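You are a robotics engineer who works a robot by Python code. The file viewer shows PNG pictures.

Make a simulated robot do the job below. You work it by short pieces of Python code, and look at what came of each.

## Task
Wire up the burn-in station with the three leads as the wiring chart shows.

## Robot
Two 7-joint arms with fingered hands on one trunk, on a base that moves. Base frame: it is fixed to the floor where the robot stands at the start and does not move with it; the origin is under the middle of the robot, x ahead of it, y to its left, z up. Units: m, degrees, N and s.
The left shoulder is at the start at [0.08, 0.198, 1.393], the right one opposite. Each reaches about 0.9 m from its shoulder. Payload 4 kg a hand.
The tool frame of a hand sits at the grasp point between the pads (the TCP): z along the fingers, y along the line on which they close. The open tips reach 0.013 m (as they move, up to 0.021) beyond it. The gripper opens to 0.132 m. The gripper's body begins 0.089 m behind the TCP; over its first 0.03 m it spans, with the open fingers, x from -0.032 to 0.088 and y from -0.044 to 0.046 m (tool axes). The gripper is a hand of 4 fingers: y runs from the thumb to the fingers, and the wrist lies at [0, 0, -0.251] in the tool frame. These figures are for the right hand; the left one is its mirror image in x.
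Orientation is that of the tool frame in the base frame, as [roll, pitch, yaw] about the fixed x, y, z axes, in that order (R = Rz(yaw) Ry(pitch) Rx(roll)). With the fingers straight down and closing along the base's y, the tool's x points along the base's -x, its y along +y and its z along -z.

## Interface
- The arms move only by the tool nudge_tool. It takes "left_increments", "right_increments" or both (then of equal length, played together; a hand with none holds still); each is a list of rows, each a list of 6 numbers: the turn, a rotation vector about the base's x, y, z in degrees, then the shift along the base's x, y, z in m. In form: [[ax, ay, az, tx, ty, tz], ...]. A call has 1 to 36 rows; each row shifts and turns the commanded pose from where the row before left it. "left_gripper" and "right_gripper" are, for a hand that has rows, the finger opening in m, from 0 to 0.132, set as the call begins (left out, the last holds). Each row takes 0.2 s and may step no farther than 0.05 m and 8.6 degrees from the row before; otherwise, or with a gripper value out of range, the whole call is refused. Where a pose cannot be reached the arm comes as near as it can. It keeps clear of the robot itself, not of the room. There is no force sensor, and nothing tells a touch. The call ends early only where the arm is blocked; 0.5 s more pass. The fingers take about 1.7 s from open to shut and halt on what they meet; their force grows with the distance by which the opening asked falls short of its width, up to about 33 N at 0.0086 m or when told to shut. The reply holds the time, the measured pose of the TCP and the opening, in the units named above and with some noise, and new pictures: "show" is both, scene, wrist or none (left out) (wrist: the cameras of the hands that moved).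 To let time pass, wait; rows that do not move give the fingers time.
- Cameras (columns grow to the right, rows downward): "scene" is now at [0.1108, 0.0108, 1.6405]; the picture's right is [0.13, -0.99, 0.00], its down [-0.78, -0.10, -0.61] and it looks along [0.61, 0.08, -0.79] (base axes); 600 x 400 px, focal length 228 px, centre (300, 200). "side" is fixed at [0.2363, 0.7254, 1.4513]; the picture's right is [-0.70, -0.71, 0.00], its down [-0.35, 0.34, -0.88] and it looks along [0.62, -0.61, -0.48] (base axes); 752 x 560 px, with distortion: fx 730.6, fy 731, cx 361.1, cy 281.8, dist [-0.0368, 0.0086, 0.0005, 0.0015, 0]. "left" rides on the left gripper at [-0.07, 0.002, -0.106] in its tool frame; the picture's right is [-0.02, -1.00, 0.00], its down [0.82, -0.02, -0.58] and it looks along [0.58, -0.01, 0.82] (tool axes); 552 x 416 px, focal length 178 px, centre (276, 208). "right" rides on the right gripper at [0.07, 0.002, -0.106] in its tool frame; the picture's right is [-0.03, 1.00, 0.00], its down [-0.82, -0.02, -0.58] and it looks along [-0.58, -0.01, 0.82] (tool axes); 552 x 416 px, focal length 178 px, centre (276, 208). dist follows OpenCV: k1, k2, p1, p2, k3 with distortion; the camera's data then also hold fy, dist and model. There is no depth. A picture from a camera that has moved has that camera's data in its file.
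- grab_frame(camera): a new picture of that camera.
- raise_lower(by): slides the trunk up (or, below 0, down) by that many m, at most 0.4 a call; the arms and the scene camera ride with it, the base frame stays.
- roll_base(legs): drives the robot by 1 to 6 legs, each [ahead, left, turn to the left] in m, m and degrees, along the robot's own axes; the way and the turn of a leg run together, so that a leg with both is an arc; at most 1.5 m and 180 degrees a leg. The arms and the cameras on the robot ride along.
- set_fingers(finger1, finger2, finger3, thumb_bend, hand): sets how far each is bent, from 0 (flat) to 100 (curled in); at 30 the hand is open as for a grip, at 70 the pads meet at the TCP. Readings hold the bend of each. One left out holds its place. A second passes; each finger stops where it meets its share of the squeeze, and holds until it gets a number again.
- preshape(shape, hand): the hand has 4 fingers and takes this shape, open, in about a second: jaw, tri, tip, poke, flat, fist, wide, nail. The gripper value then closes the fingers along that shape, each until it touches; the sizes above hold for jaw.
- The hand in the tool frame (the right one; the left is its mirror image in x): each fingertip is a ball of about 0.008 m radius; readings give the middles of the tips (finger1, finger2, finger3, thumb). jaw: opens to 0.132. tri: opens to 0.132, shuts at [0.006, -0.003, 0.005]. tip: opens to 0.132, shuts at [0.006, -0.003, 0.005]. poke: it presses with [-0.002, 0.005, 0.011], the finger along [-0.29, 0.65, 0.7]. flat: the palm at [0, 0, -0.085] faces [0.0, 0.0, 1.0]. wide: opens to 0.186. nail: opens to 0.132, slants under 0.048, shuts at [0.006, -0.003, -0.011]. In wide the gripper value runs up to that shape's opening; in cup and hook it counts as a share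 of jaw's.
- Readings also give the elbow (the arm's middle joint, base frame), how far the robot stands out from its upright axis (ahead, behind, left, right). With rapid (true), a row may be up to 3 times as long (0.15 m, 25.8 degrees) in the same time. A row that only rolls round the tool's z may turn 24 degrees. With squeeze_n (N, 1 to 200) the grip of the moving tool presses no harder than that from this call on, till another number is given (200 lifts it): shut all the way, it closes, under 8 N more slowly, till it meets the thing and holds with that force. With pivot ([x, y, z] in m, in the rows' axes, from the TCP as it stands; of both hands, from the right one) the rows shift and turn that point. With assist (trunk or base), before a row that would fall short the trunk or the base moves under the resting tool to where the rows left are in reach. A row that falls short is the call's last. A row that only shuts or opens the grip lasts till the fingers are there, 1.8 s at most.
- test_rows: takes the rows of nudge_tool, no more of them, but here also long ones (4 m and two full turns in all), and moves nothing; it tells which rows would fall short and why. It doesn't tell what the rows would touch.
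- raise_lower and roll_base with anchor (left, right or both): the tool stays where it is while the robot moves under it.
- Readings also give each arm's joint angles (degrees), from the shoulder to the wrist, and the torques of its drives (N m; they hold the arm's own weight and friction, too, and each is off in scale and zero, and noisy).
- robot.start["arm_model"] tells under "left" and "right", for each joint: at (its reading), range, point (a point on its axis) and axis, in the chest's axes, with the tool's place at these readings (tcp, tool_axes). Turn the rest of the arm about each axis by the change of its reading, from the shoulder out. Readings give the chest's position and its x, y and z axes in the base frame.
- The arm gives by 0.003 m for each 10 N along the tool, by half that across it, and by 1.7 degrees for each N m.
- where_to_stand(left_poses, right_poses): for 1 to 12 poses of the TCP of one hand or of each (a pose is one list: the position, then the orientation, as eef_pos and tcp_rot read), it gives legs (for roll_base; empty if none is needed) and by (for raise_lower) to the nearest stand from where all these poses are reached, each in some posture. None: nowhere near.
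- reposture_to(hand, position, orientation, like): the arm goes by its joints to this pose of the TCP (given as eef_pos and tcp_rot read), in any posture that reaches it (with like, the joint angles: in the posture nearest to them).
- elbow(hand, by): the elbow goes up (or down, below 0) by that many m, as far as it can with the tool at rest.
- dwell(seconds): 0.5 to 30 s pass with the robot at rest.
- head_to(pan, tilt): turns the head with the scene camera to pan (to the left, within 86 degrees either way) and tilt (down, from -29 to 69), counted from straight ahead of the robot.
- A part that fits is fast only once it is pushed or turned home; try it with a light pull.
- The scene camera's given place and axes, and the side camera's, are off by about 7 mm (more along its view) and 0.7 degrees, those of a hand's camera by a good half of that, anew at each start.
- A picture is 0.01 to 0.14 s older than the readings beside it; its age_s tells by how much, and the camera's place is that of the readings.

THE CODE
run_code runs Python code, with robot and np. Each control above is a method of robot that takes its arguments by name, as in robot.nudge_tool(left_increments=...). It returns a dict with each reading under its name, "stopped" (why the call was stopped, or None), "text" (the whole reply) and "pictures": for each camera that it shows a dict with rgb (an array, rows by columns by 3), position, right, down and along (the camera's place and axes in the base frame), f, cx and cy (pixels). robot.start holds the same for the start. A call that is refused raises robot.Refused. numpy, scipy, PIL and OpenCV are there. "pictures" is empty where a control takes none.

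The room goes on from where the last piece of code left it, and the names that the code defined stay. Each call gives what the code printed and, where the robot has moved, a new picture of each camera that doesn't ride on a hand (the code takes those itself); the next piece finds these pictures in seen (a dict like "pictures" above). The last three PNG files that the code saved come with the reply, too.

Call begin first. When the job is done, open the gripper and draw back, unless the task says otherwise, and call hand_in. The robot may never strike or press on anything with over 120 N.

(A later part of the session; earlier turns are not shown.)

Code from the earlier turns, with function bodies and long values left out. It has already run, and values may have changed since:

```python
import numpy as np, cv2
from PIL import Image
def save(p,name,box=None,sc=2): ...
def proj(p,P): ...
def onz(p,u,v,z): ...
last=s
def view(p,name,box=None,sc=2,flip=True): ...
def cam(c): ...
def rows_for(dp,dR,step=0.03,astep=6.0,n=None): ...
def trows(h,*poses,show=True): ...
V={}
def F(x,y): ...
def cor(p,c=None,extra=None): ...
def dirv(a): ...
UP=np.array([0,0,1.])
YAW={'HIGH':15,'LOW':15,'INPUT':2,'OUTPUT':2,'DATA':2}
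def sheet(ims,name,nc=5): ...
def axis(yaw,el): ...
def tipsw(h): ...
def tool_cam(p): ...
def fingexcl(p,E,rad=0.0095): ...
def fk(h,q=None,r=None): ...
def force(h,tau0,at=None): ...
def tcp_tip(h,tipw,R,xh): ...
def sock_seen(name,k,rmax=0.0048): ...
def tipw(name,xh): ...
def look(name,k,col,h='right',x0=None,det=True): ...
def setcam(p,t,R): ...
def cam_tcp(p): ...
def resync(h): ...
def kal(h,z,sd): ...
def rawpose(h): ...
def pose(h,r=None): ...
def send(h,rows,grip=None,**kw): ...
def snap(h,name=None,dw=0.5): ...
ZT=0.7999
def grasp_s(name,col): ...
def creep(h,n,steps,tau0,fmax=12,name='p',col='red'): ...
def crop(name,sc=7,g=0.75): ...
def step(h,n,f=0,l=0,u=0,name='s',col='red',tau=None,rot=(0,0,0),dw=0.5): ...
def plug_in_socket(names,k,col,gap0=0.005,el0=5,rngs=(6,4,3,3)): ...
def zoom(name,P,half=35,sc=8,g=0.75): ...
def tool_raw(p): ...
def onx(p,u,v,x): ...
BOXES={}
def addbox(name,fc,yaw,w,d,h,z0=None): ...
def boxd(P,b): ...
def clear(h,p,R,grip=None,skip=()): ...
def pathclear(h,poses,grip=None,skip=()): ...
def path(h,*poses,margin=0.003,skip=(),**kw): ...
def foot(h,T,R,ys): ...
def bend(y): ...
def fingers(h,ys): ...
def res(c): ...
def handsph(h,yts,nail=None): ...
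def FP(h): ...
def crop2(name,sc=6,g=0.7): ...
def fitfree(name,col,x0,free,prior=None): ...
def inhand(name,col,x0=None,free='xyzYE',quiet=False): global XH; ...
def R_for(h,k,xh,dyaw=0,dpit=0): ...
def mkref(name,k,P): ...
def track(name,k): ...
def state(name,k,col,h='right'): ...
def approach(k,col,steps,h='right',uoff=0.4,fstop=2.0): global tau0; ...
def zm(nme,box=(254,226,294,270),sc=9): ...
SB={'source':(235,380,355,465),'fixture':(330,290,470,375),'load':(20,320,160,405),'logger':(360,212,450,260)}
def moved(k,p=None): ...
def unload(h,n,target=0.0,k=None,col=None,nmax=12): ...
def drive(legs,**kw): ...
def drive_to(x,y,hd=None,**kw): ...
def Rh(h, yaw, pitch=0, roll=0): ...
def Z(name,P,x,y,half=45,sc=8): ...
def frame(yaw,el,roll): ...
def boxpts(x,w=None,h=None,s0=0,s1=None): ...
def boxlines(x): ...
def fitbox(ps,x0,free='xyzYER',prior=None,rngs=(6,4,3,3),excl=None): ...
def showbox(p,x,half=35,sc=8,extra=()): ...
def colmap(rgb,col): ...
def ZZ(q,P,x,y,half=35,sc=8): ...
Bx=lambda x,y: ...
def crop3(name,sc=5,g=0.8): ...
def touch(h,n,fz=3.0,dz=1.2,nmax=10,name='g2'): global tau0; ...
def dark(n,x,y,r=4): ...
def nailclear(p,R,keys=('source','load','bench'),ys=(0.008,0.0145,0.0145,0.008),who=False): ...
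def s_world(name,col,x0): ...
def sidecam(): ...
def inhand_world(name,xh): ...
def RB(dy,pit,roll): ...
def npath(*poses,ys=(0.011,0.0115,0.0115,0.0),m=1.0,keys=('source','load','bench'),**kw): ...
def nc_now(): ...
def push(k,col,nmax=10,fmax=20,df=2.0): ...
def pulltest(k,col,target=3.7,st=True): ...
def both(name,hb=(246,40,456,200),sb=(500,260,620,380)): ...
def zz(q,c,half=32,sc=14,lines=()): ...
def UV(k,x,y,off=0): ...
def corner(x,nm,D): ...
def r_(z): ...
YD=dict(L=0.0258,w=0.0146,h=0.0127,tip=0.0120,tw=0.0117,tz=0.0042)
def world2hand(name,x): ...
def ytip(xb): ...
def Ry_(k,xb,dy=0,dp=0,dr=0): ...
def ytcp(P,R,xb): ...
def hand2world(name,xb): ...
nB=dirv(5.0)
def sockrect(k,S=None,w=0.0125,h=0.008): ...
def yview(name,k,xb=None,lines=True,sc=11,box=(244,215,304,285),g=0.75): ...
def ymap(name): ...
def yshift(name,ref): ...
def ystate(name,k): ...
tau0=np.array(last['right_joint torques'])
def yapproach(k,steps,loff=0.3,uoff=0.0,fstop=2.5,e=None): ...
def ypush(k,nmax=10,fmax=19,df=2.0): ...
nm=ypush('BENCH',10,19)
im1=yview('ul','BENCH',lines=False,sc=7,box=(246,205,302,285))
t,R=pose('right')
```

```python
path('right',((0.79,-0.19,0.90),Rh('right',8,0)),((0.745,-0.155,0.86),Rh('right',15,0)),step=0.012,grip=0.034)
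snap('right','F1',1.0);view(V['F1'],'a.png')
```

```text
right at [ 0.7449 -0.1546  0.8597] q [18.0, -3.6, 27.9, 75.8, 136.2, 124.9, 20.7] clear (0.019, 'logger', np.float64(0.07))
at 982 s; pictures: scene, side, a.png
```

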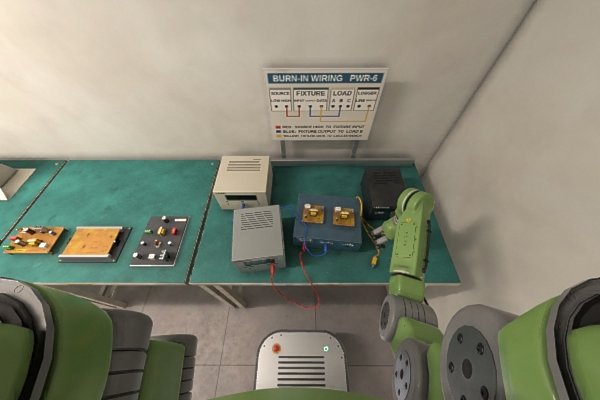

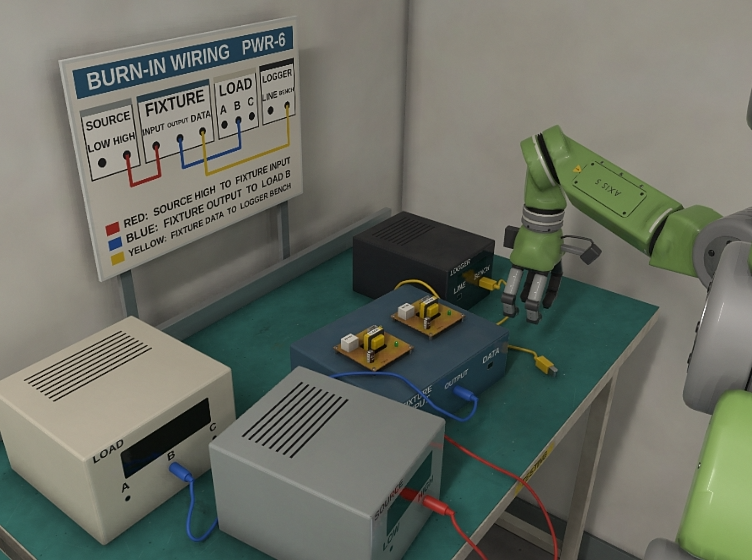

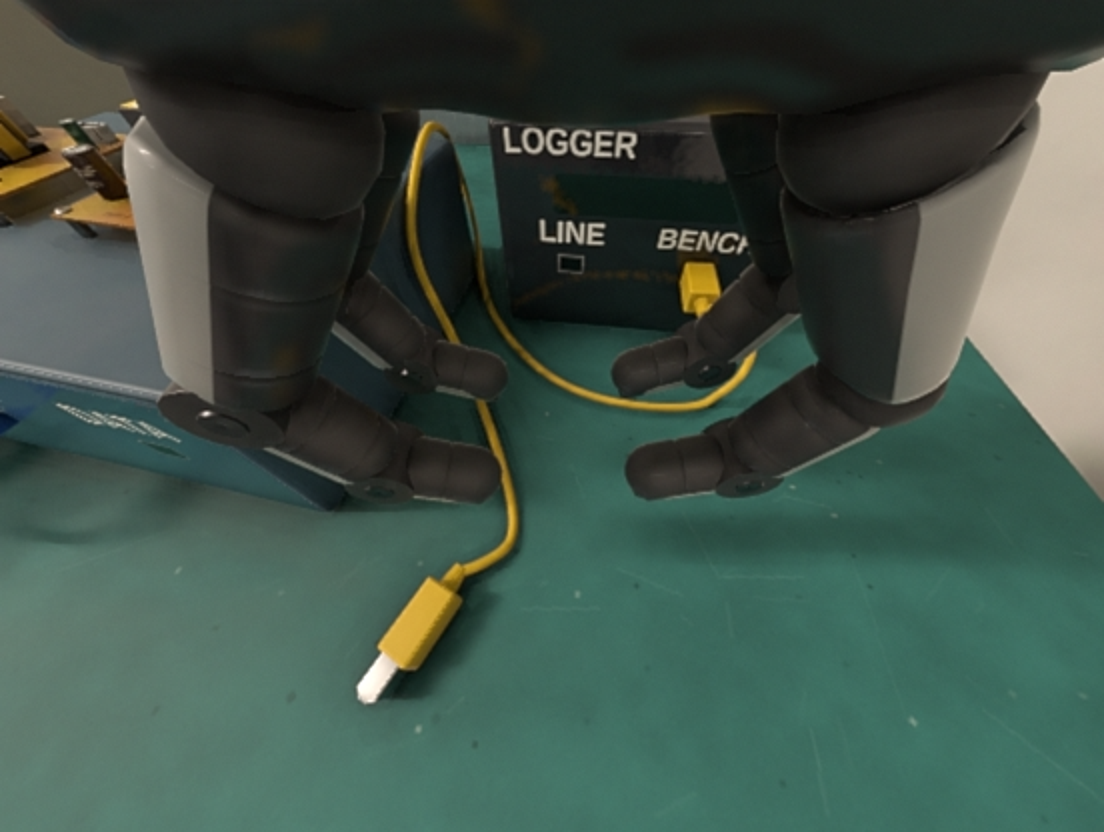

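```python
q=cor(V['F1'])
CF=np.array([onz(q,*F(*a),ZT+0.0025) for a in [(465,572),(495,557),(511,538),(513,510),(505,475),(493,440),(482,405)]]);print(CF,np.cumsum(np.linalg.norm(np.diff(CF,axis=0),axis=1)))
f0=onz(q,*F(393,655),0.8146);f1=onz(q,*F(440,585),0.8146);d=f0-f1;print(f0,f1,np.degrees(np.arctan2(d[1],d[0])))
print('fixture corner',onz(q,*F(333,511),ZT),onz(q,*F(477,272),ZT))
G=CF[3]*0.7+CF[4]*0.3;G[2]=0.8073
for yaw in(5,12,20):
  for op in (0.02,0.03):
    R=Rh('right',yaw,0);T=G-R@np.array([0.018,0,-0.011]);print(yaw,op,T,clear('right',T,R,op)['fixture'])
```

```text
[[ 0.7061 -0.1241  0.8024]
 [ 0.7147 -0.1342  0.8024]
 [ 0.7239 -0.1384  0.8024]
 [ 0.7361 -0.1355  0.8024]
 [ 0.752  -0.1264  0.8024]
 [ 0.7695 -0.1142  0.8024]
 [ 0.7896 -0.1008  0.8024]] [0.0133 0.0234 0.036  0.0542 0.0756 0.0998]
[ 0.6739 -0.1135  0.8146] [ 0.6979 -0.12    0.8146] 164.84631743096668
fixture corner [ 0.7168 -0.0538  0.7999] [ 0.9121 -0.0511  0.7999]
5 0.02 [ 0.7588 -0.1312  0.7963] 0.006676381642213748
5 0.03 [ 0.7588 -0.1312  0.7963] 0.004679122572704598
12 0.02 [ 0.7585 -0.129   0.7963] 0.0030444604596440838
12 0.03 [ 0.7585 -0.129   0.7963] 0.001074844953619659
20 0.02 [ 0.7578 -0.1266  0.7963] -3.325114849721429e-05
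20 0.03 [ 0.7578 -0.1266  0.7963] -0.0019353641810875444
at 982 s; pictures: none, as the robot has not moved
```

```python
addbox('fixture',(0.7108,0.0687),1.1,0.247,0.201,0.0875)
G=CF[3]*0.85+CF[4]*0.15;G[2]=0.8073;R=Rh('right',19,0);T=G-dirv(109)*0.003-R@np.array([0.018,0,-0.011]);print(clear('right',T,R,0.03))
path('right',(T+UP*0.05,R),step=0.01,grip=0.03)
path('right',(T+UP*0.004,R),step=0.006,skip=('bench',))
touch('right',dirv(19),fz=2.0,dz=1.2,nmax=7)
view(V['g2'],'a.png')
```

```text
{'fixture': 0.006065992521354742, 'boards': 0.032594710289203896, 'source': 0.292623802793736, 'load': 0.3967667467255222, 'logger': 0.05228521040237075, 'chart': 0.3798038335401187, 'rail': 0.37220203625849757, 'bench': -0.0006000000000000207}
right at [ 0.7558 -0.1308  0.8456] q [14.1, -1.4, 25.4, 73.8, 138.3, 120.9, 23.2] clear (0.008, 'fixture', np.float64(1.0))
right at [ 0.7575 -0.1315  0.8006] q [14.7, 2.4, 19.0, 68.8, 145.0, 109.8, 28.2] clear (0.0057, 'fixture', np.float64(0.14))
g2 tcp [ 0.7577 -0.1318  0.7997] F [ 0.3  0.1 -0.6] [-17.7  22.9 -10.7 -17.8 -22.3 -11.6]
g2 tcp [ 0.758  -0.1321  0.7987] F [ 0.5  0.1 -0.9] [-17.7  22.9 -10.7 -17.8 -22.3 -11.6]
g2 tcp [ 0.7576 -0.1318  0.7976] F [ 0.3  0.1 -0.6] [-17.7  22.9 -10.7 -17.8 -22.3 -11.6]
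g2 tcp [ 0.7574 -0.1317  0.797 ] F [-0.   0.7  2.5] [-17.6  22.3 -10.7 -17.8 -22.3 -11.6]
at 990 s; pictures: scene, side, a.png
```

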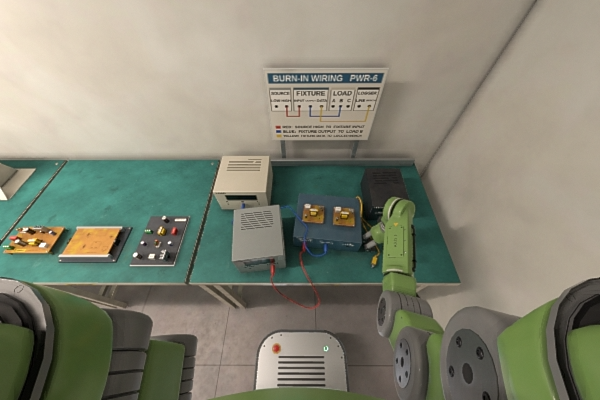

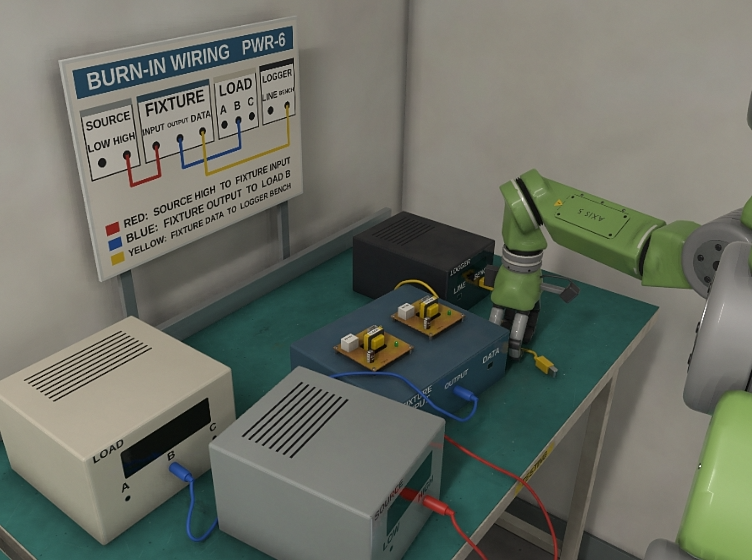

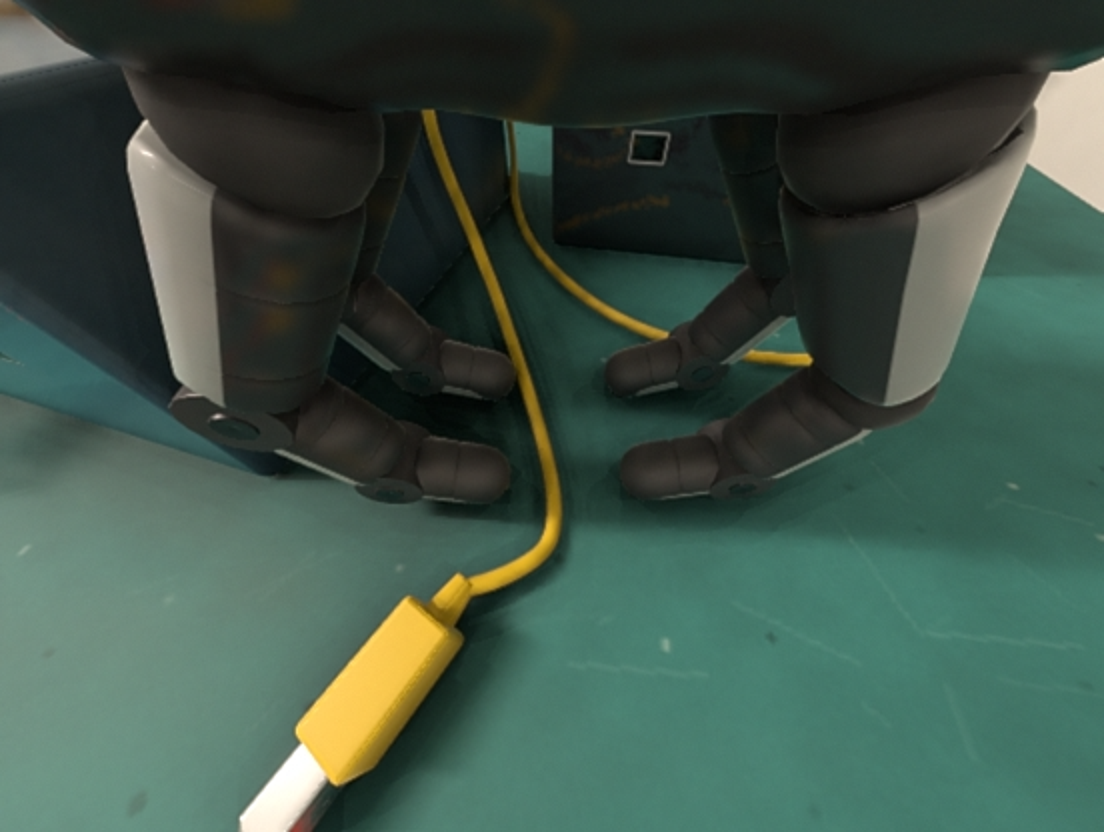

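```python
send('right',[[0]*6]*9,grip=0.0,squeeze_n=10);print(last['right_fingertips'])
p0,R0=pose('right');dP=dirv(172);ims=[]
for i,(a,z) in enumerate([(0.004,0.025),(0.016,0.047),(0.032,0.062)]):
    path('right',(p0+dP*a+UP*z-np.array([0,0.002*(i+1),0]),R0),step=0.003,skip=('bench',));ims.append(both(f'u{i}',hb=(226,20,436,180),sb=(480,280,600,400)))
save(np.vstack(ims),'a.png',sc=1)
```

```text
[[0.0187, 0.0047, -0.0095], [-0.0186, 0.0074, -0.0114], [-0.0182, -0.0065, -0.0109], [0.0179, -0.0086, -0.0106]]
right at [ 0.7537 -0.1331  0.8221] q [15.0, 0.0, 22.1, 71.9, 142.3, 114.9, 25.3] clear (0.0129, 'fixture', np.float64(0.07))
right at [ 0.7409 -0.133   0.8442] q [15.1, -4.5, 26.0, 76.4, 138.8, 121.1, 21.8] clear (0.0147, 'fixture', np.float64(0.57))
right at [ 0.7268 -0.1333  0.859 ] q [15.6, -7.8, 29.0, 79.5, 136.3, 125.3, 18.8] clear (0.0153, 'fixture', np.float64(0.07))
at 1000 s; pictures: scene, side, a.png
```

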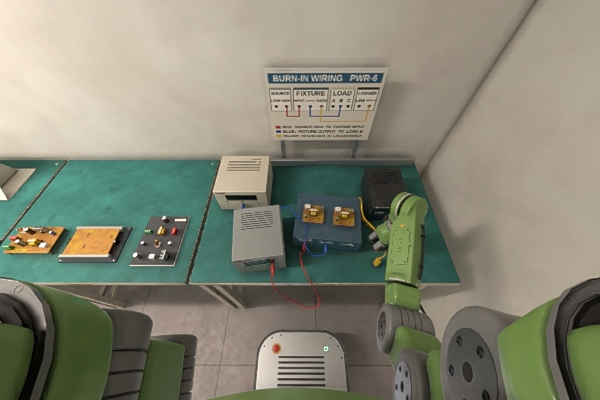

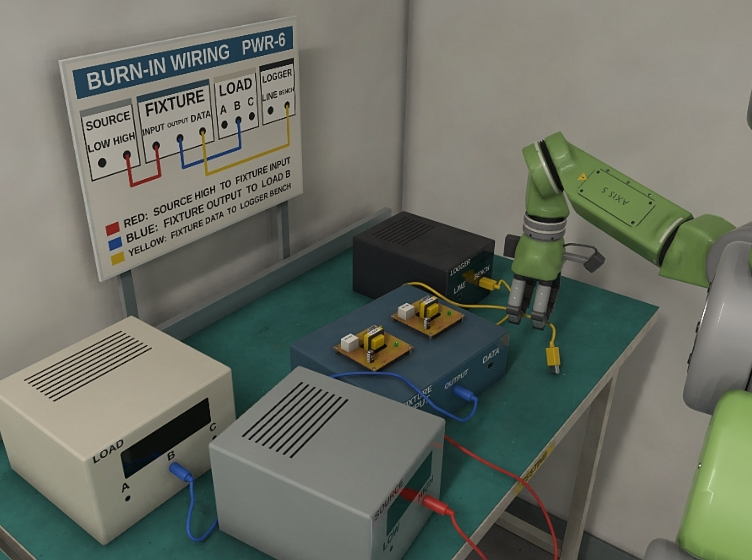

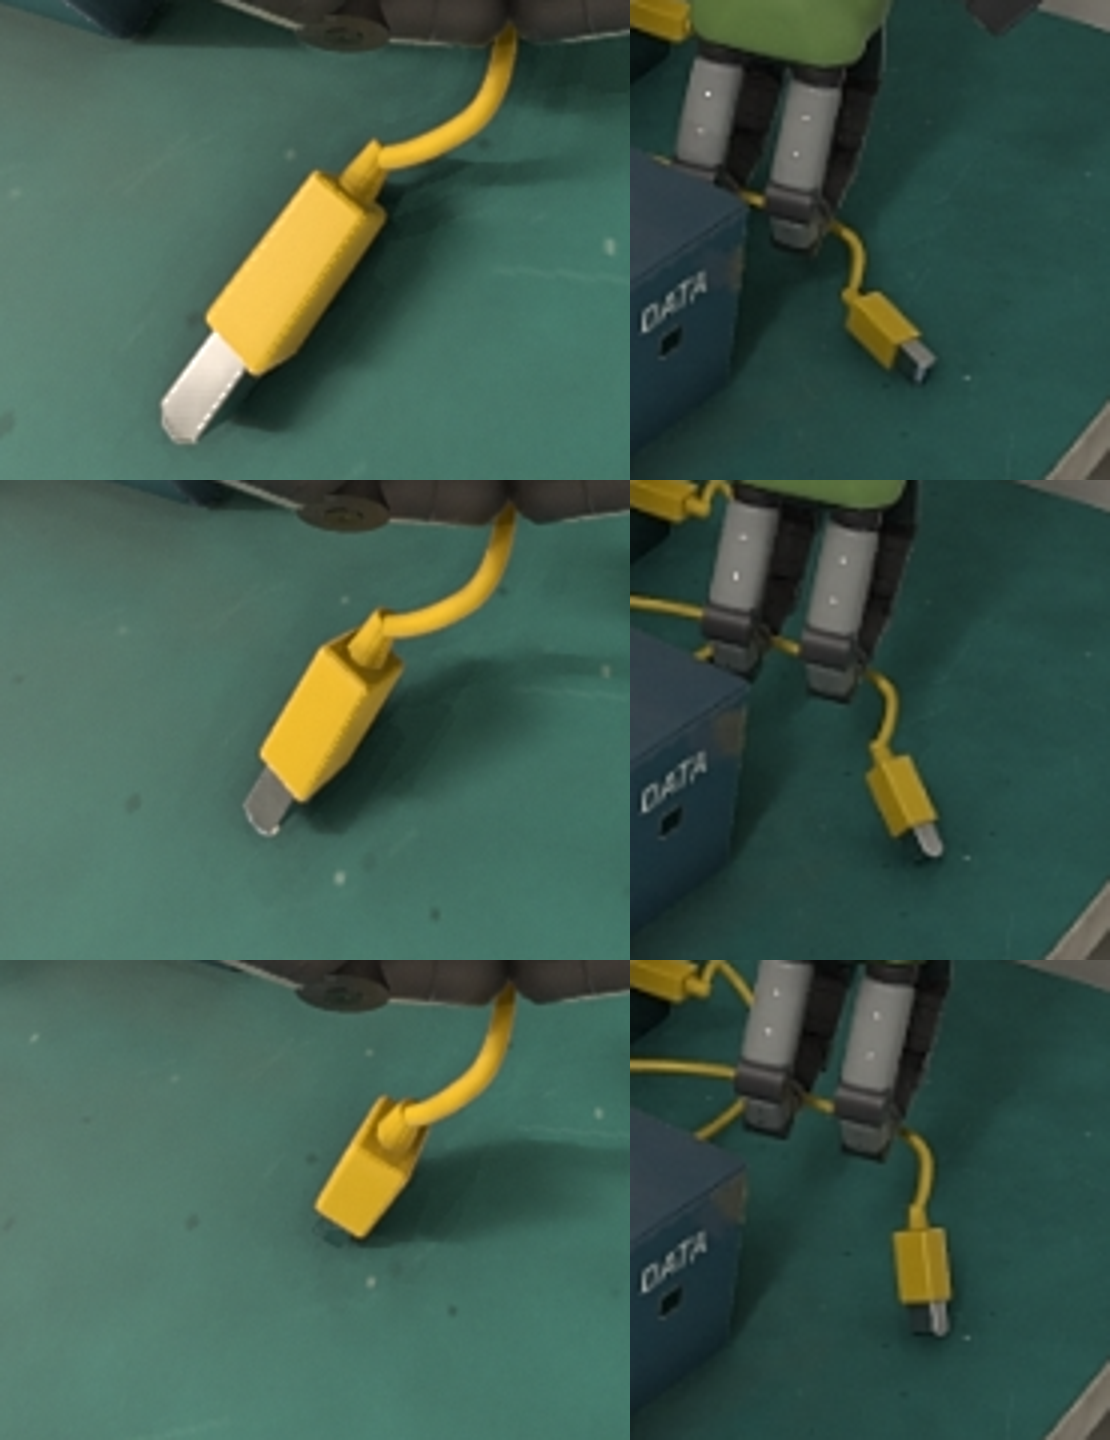

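```python
p0,R0=pose('right');ims=[];dS=dirv(257)
p1=p0+dirv(167)*0.012+UP*0.001
for i,P in enumerate([p1,p1+dS*0.02-UP*0.008,p1+dS*0.038-UP*0.026]):
    path('right',(P,R0),step=0.002,skip=('bench',));ims.append(both(f'v{i}',hb=(226,20,436,180),sb=(490,280,610,400)))
save(np.vstack(ims),'a.png',sc=1)
```

```text
right at [ 0.7152 -0.1309  0.8595] q [15.4, -10.8, 29.8, 82.2, 135.9, 126.1, 18.5] clear (0.0202, 'fixture', np.float64(1.0))
right at [ 0.7108 -0.1502  0.8513] q [18.6, -10.5, 28.9, 81.5, 137.1, 124.1, 16.5] clear (0.0206, 'fixture', np.float64(0.07))
right at [ 0.7067 -0.1678  0.8344] q [20.8, -9.9, 26.9, 80.4, 139.0, 120.0, 16.1] clear (0.0342, 'fixture', np.float64(0.07))
at 1009 s; pictures: scene, side, a.png
```

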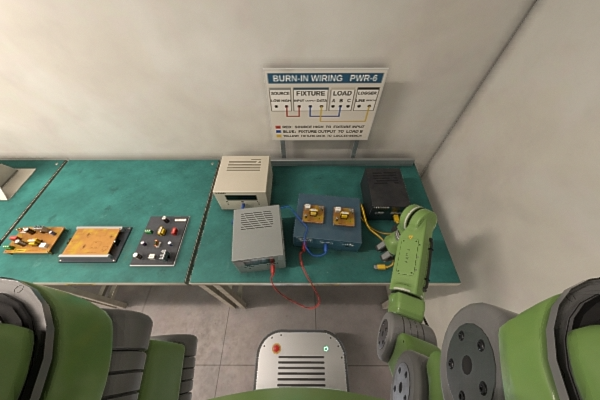

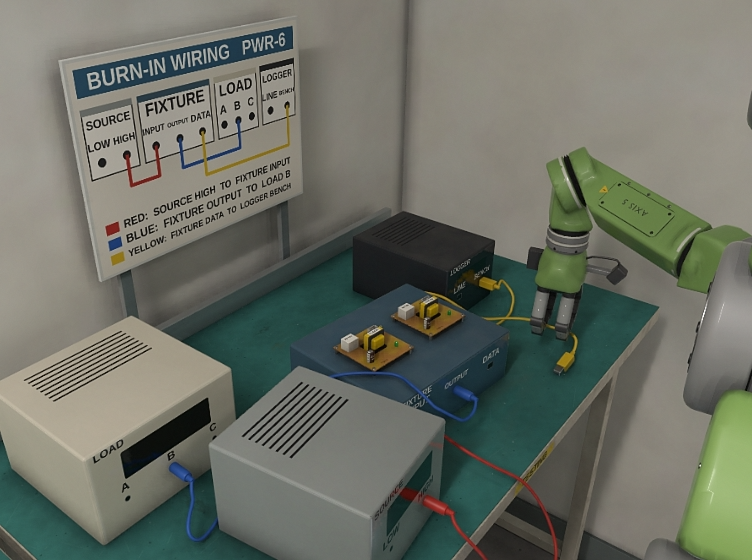

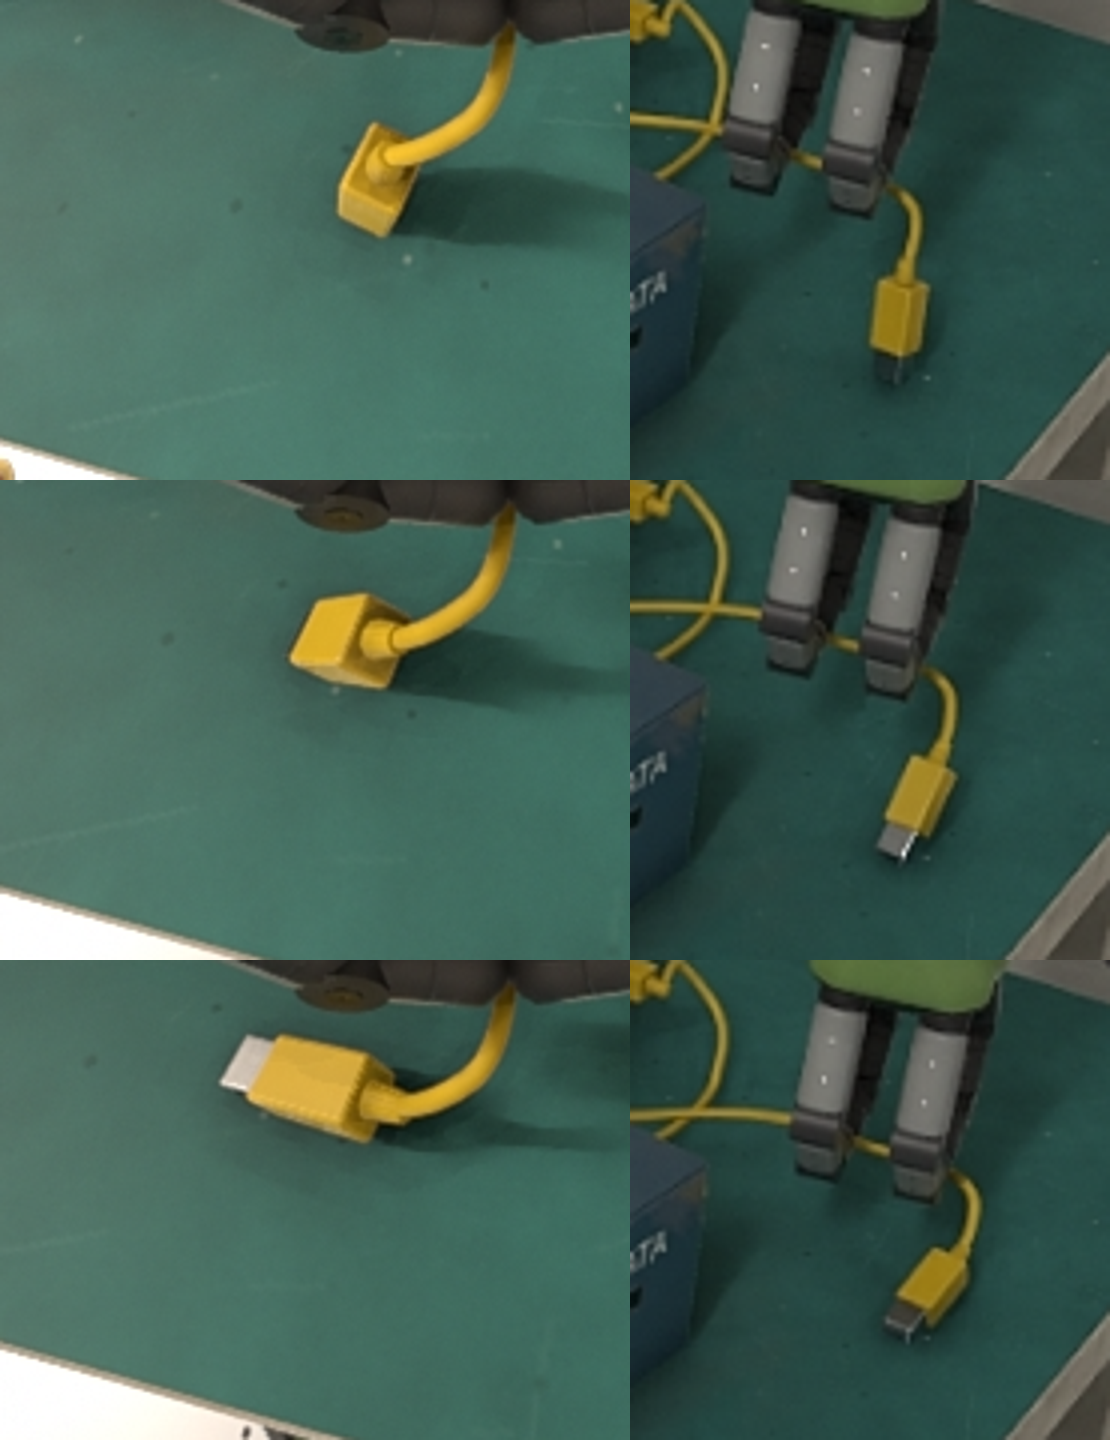

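```python
p0,R0=pose('right');ims=[]
P1=p0+dirv(290)*0.012;P1[2]=0.817;P2=p0+dirv(295)*0.02;P2[2]=0.802
for i,P in enumerate([P1,P2]):
    path('right',(P,R0),step=0.002,skip=('bench',));ims.append(both(f'w{i}',hb=(226,20,436,180),sb=(500,290,620,410)))
save(np.vstack(ims),'a.png',sc=1)
send('right',[[0]*6]*6,grip=0.016)
send('right',rows_for(UP*0.04,[0,0,0],step=0.005))
snap('right','yA',1.0);view(V['yA'],'b.png')
```

```text
right at [ 0.7107 -0.1784  0.8169] q [22.3, -7.4, 24.2, 77.4, 141.5, 115.4, 17.2] clear (0.0486, 'fixture', np.float64(0.07))
right at [ 0.7154 -0.1856  0.8022] q [23.2, -4.8, 21.9, 74.5, 143.5, 111.6, 18.3] clear (0.0587, 'fixture', np.float64(0.07))
at 1021 s; pictures: scene, side, a.png, b.png
```

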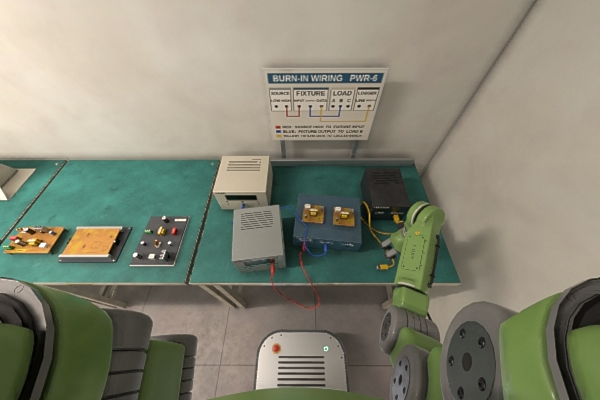

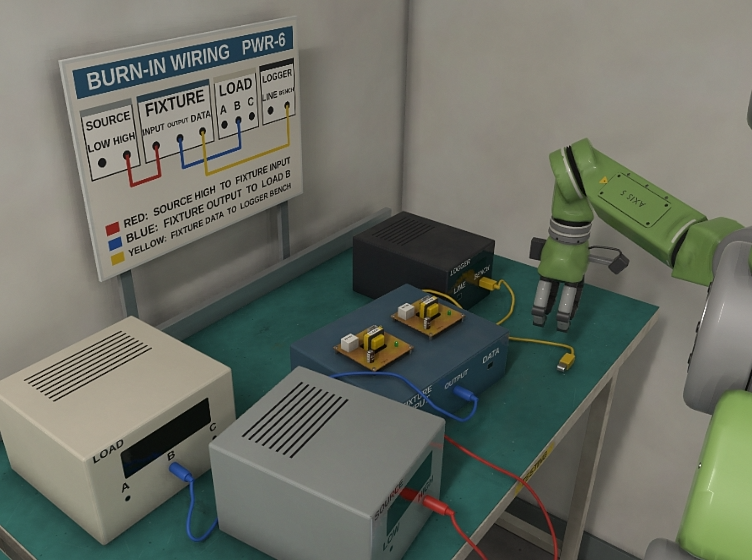

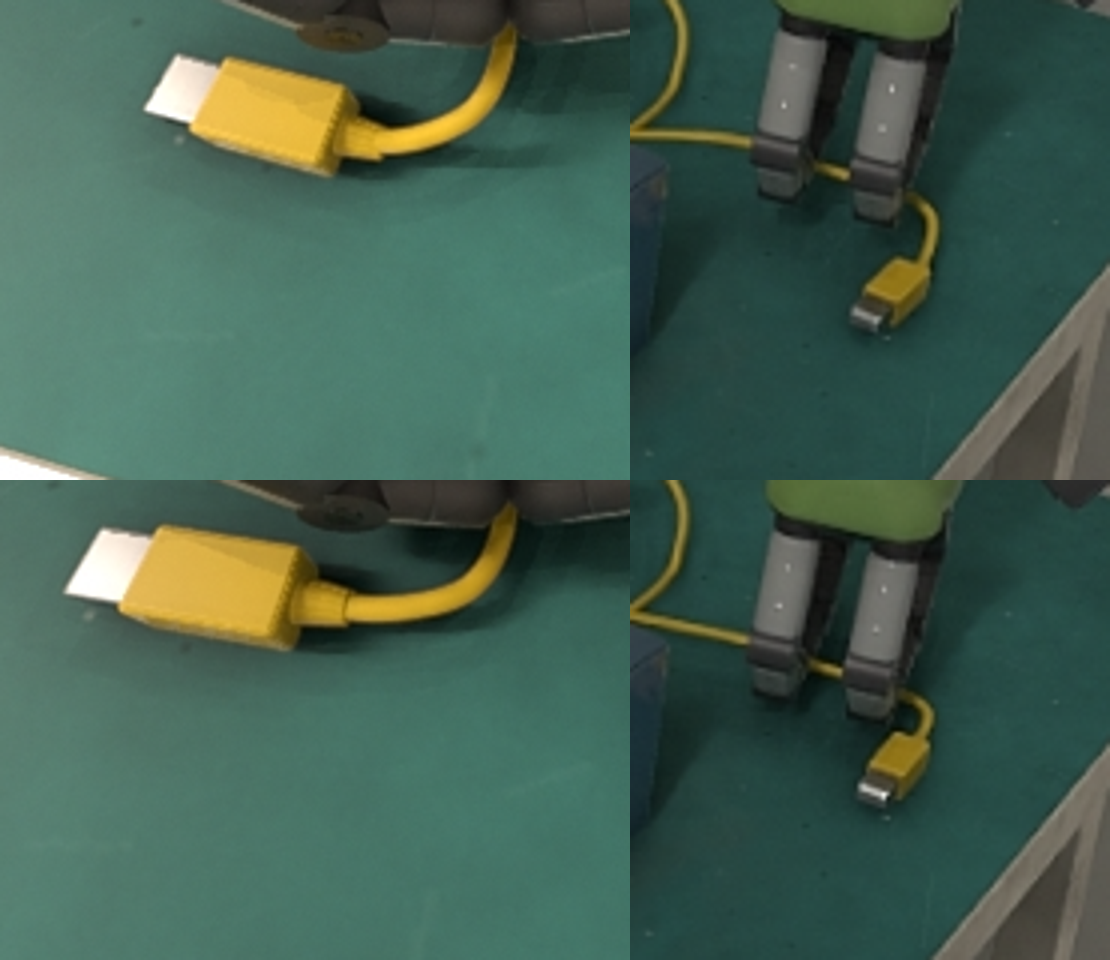

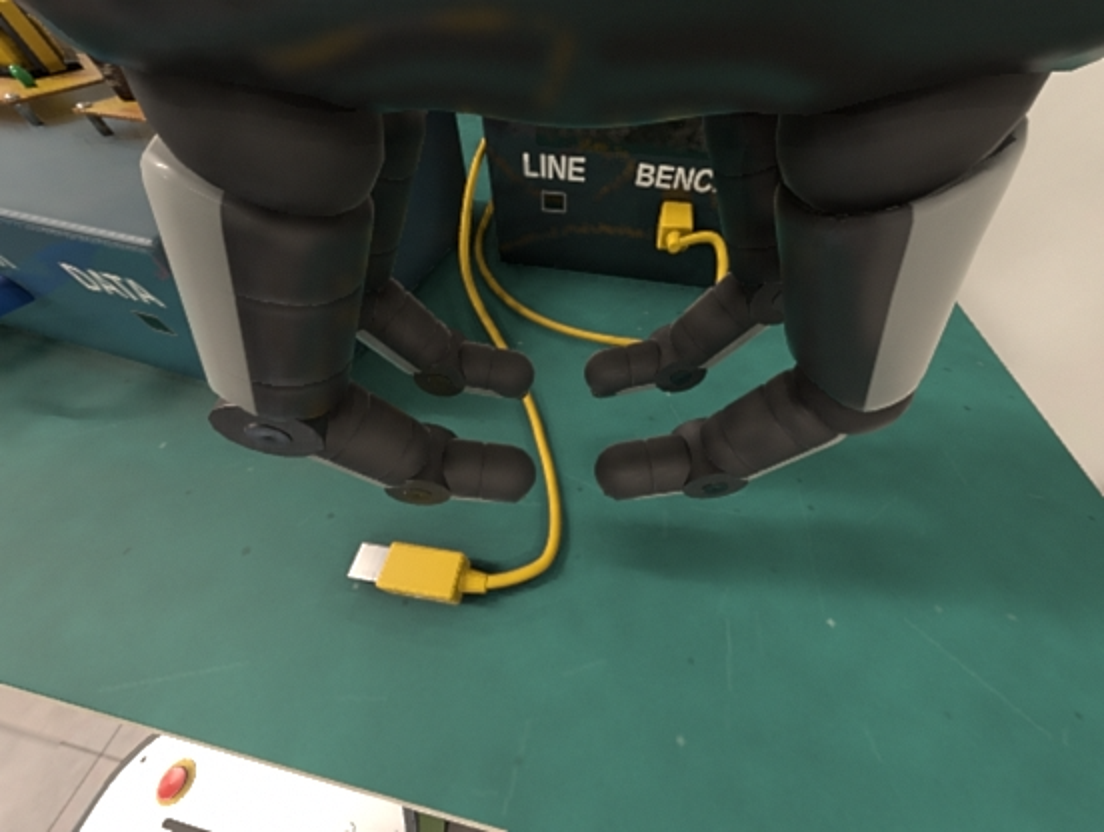

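```python
view(V['yA'],'a.png')
q=cor(V['yA'])
print(onz(q,*F(384,565),0.812),onz(q,*F(462,575),0.812),pose('right'))
```

```text
[ 0.6641 -0.1387  0.812 ] [ 0.6697 -0.1657  0.812 ] (array([ 0.7153, -0.1857,  0.8418]), array([[-0.9415, -0.3371,  0.0001],
       [-0.3371,  0.9415, -0.0055],
       [ 0.0017, -0.0052, -1.    ]]))
at 1021 s; pictures: a.png
```

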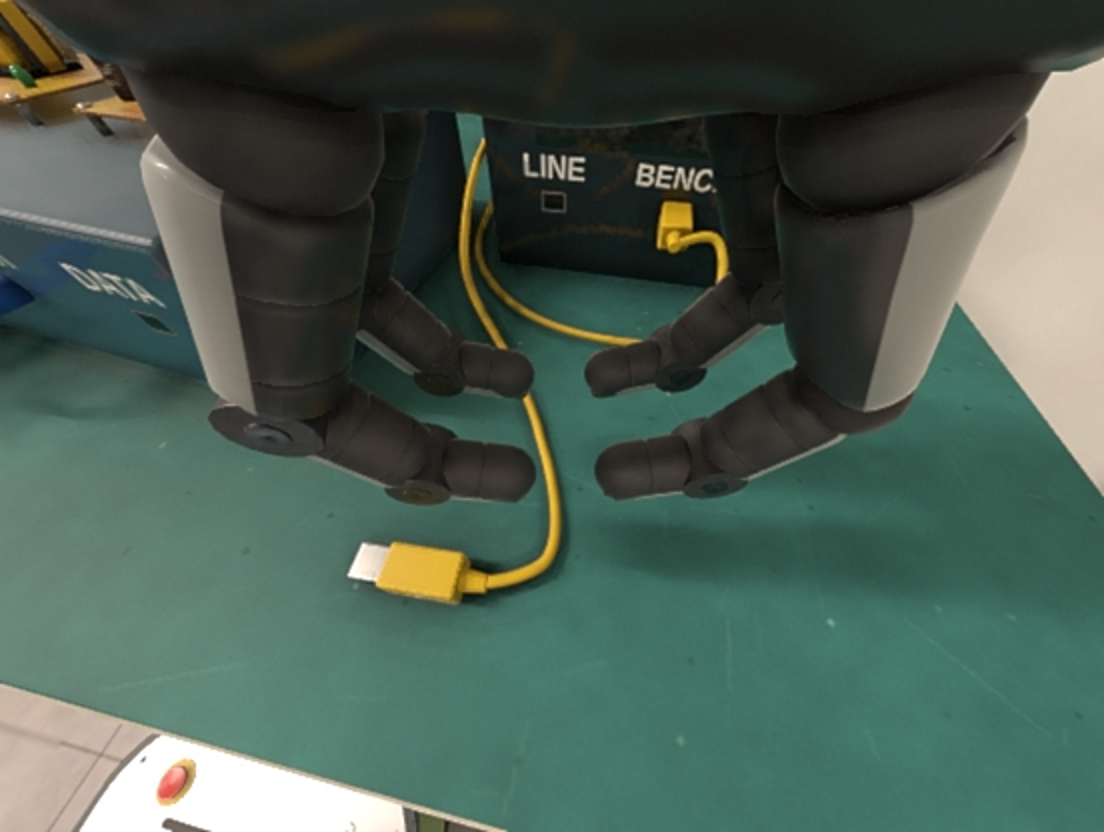

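```python
f=dirv(101.7);front=np.array([0.6641,-0.1387,0])
R=Rh('right',101.7,-3.5);G=front-f*0.0178;G[2]=0.8073
T=G-R@FP('right');print(T)
p0,R0=pose('right')
poses=[(np.array([0.70,-0.185,0.86]),Rh('right',45,0)),(T+UP*0.06,Rh('right',80,-2)),(T+UP*0.05,R)]
print(trows('right',*poses,(T,R)))
print(BOXES.keys())
for p,Rr in poses+[(T,R)]: print(nailclear(p,Rr,tuple(BOXES.keys()),(0.015,0.02,0.02,0.015)))
```

```text
[ 0.6715 -0.1744  0.7974]
every row is in reach
True
dict_keys(['fixture', 'boards', 'source', 'load', 'logger', 'chart', 'rail', 'bench'])
{'fixture': 80.6, 'boards': 121.6, 'source': 335.8, 'load': 480.4, 'logger': 113.6, 'chart': 443.7, 'rail': 435.4, 'bench': 63.1}
{'fixture': 97.8, 'boards': 122.3, 'source': 326.9, 'load': 472.7, 'logger': 131.5, 'chart': 467.2, 'rail': 451.3, 'bench': 59.9}
{'fixture': 78.8, 'boards': 113.7, 'source': 322.1, 'load': 475.2, 'logger': 135.6, 'chart': 470.9, 'rail': 454.6, 'bench': 49.4}
{'fixture': 72.8, 'boards': 113.7, 'source': 319.6, 'load': 468.3, 'logger': 135.6, 'chart': 470.9, 'rail': 451.0, 'bench': -0.6}
at 1021 s; pictures: scene, side
```

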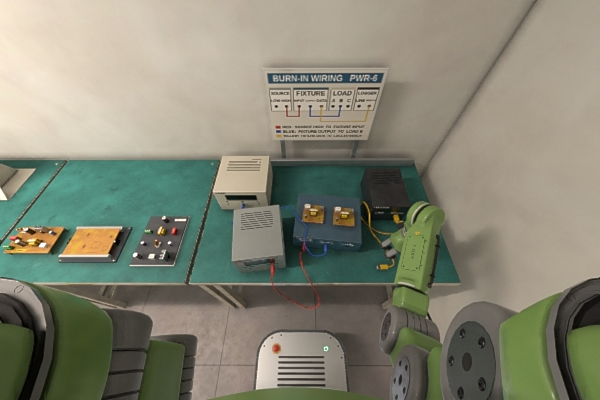

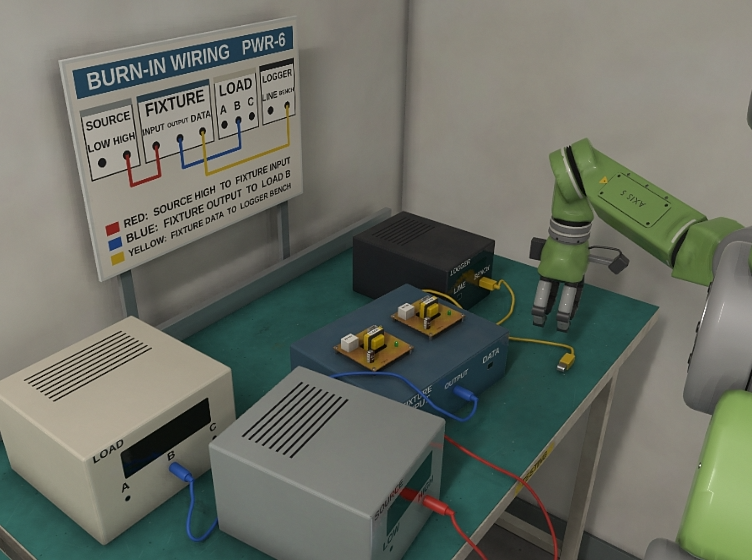

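```python
npath(*poses,keys=('fixture','logger','bench'),grip=0.03,step=0.02,astep=5)
p=snap('right','yB',0.7);view(p,'a.png')
xY=np.array([0.6641,-0.1387,ZT+0.00635,101.7,0,0])
q=cor(p)
im,k=zz(q,xY[:3]-axis(xY[3],0)*0.008)
print(k)
Image.fromarray(im).save('b.png')
Image.fromarray(showbox(q,xY,32,14)).save('c.png')
```

```text
clear (46.1, 'bench', np.float64(0.07))
right at [ 0.6717 -0.1733  0.8465] q [21.2, -22.3, 38.5, 81.6, 136.5, 119.1, -66.3] clear (0.0461, 'bench', np.float64(0.07))
box 241 171 305 235
(305, 235, 14)
at 1026 s; pictures: scene, side, a.png, b.png, c.png
```

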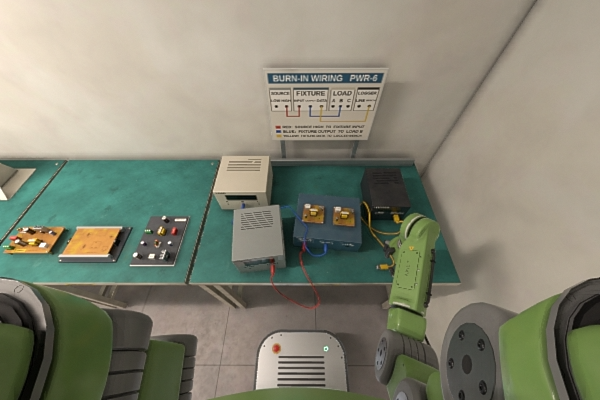

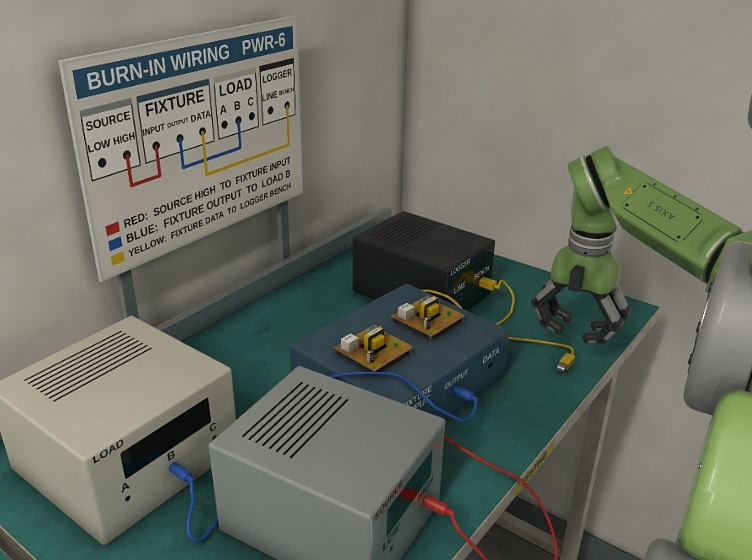

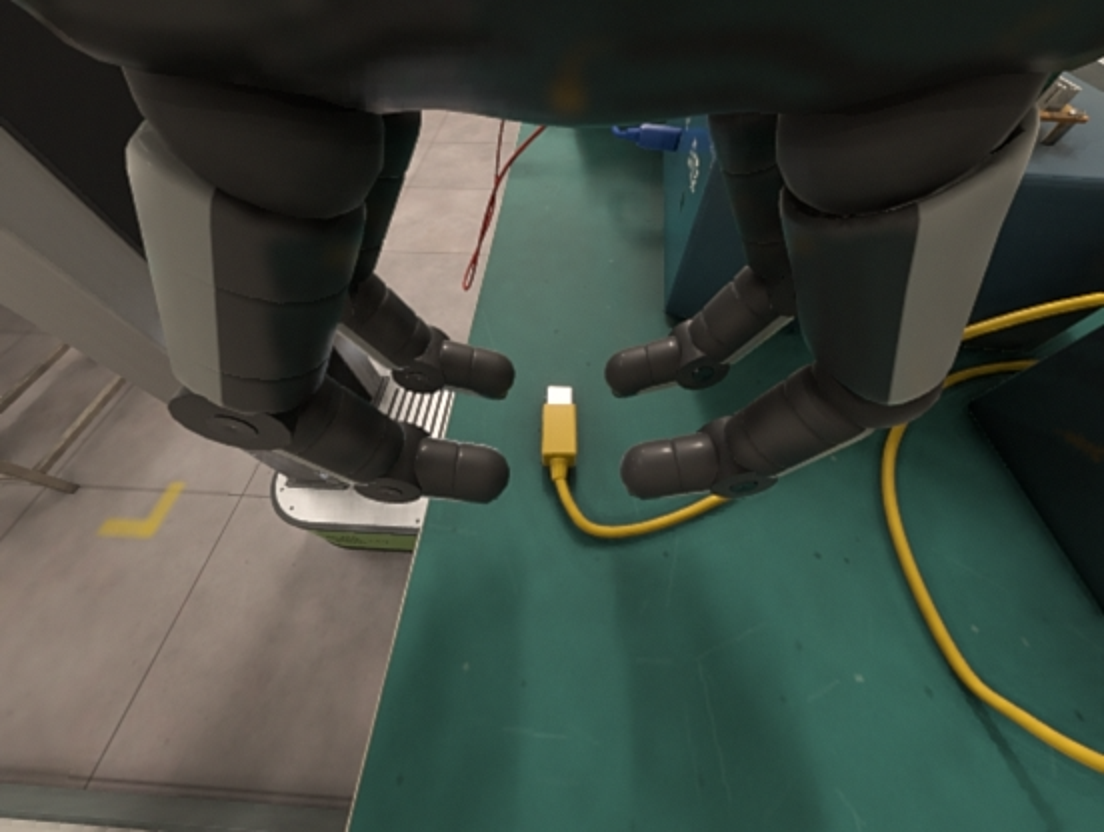

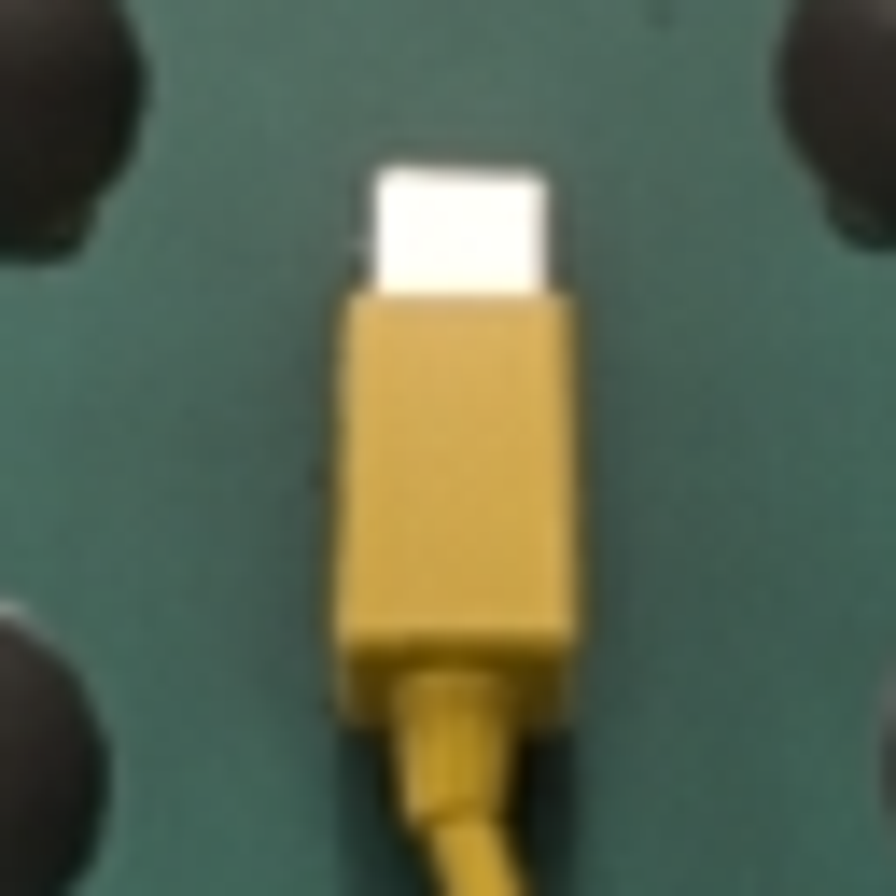

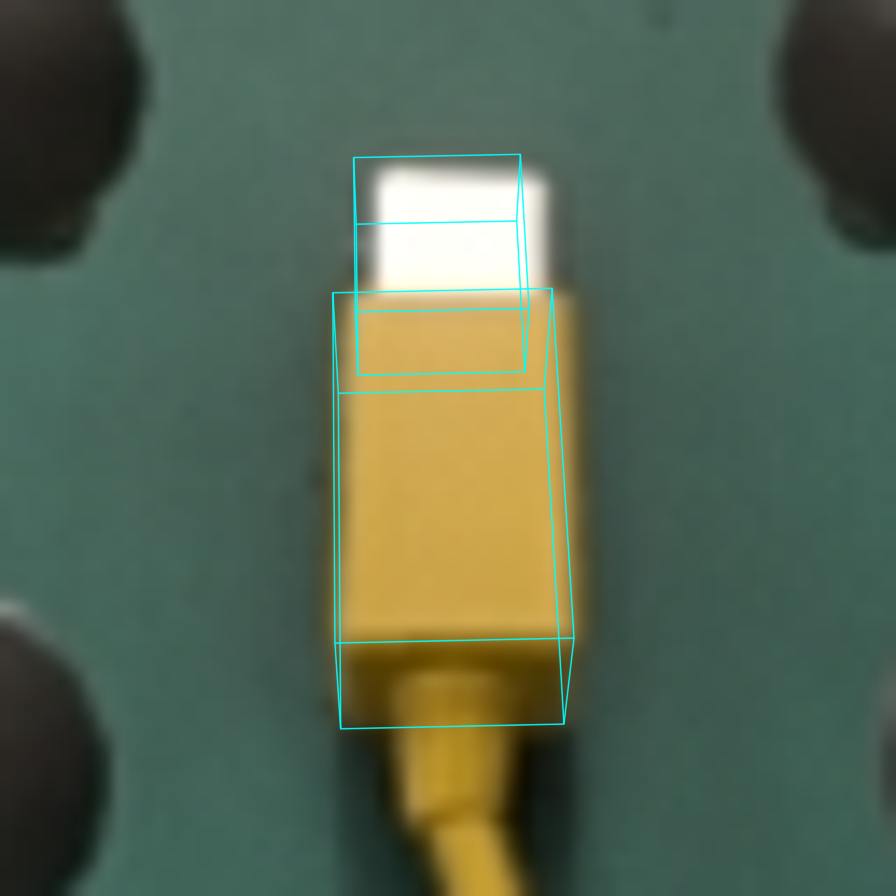

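```python
from scipy.optimize import least_squares
pk={'FLt':(344,292),'FRt':(572,294),'BLt':(333,642),'BRt':(580,642),'TL':(376,168),'TR':(547,174)}
def res(v):
    x=np.array([v[0],v[1],ZT+0.00635,v[2],0,0])
    return np.concatenate([proj(q,corner(x,n,YD))-np.array(UV(k,*pk[n])) for n in pk])
s=least_squares(res,[0.6641,-0.1387,101.7],x_scale=[1e-3,1e-3,1]);print(s.x,s.fun.round(2))
xY=np.array([s.x[0],s.x[1],ZT+0.00635,s.x[2],0,0])
Image.fromarray(showbox(q,xY,32,14)).save('c.png')
yaw=xY[3];f=dirv(yaw);R=Rh('right',yaw,-3.5);G=xY[:3]-f*0.0178;G[2]=0.8073;T=G-R@FP('right');print(T)
print(trows('right',(T+UP*0.02,R),(T,R)))
```

```text
[ 0.6652 -0.1387 99.4343] [-0.4  -0.    0.2  -0.06 -0.25 -0.02  0.29 -0.27 -0.04  0.06  0.21  0.34]
[ 0.6712 -0.1747  0.7974]
every row is in reach
True
at 1026 s; pictures: scene, side, c.png
```

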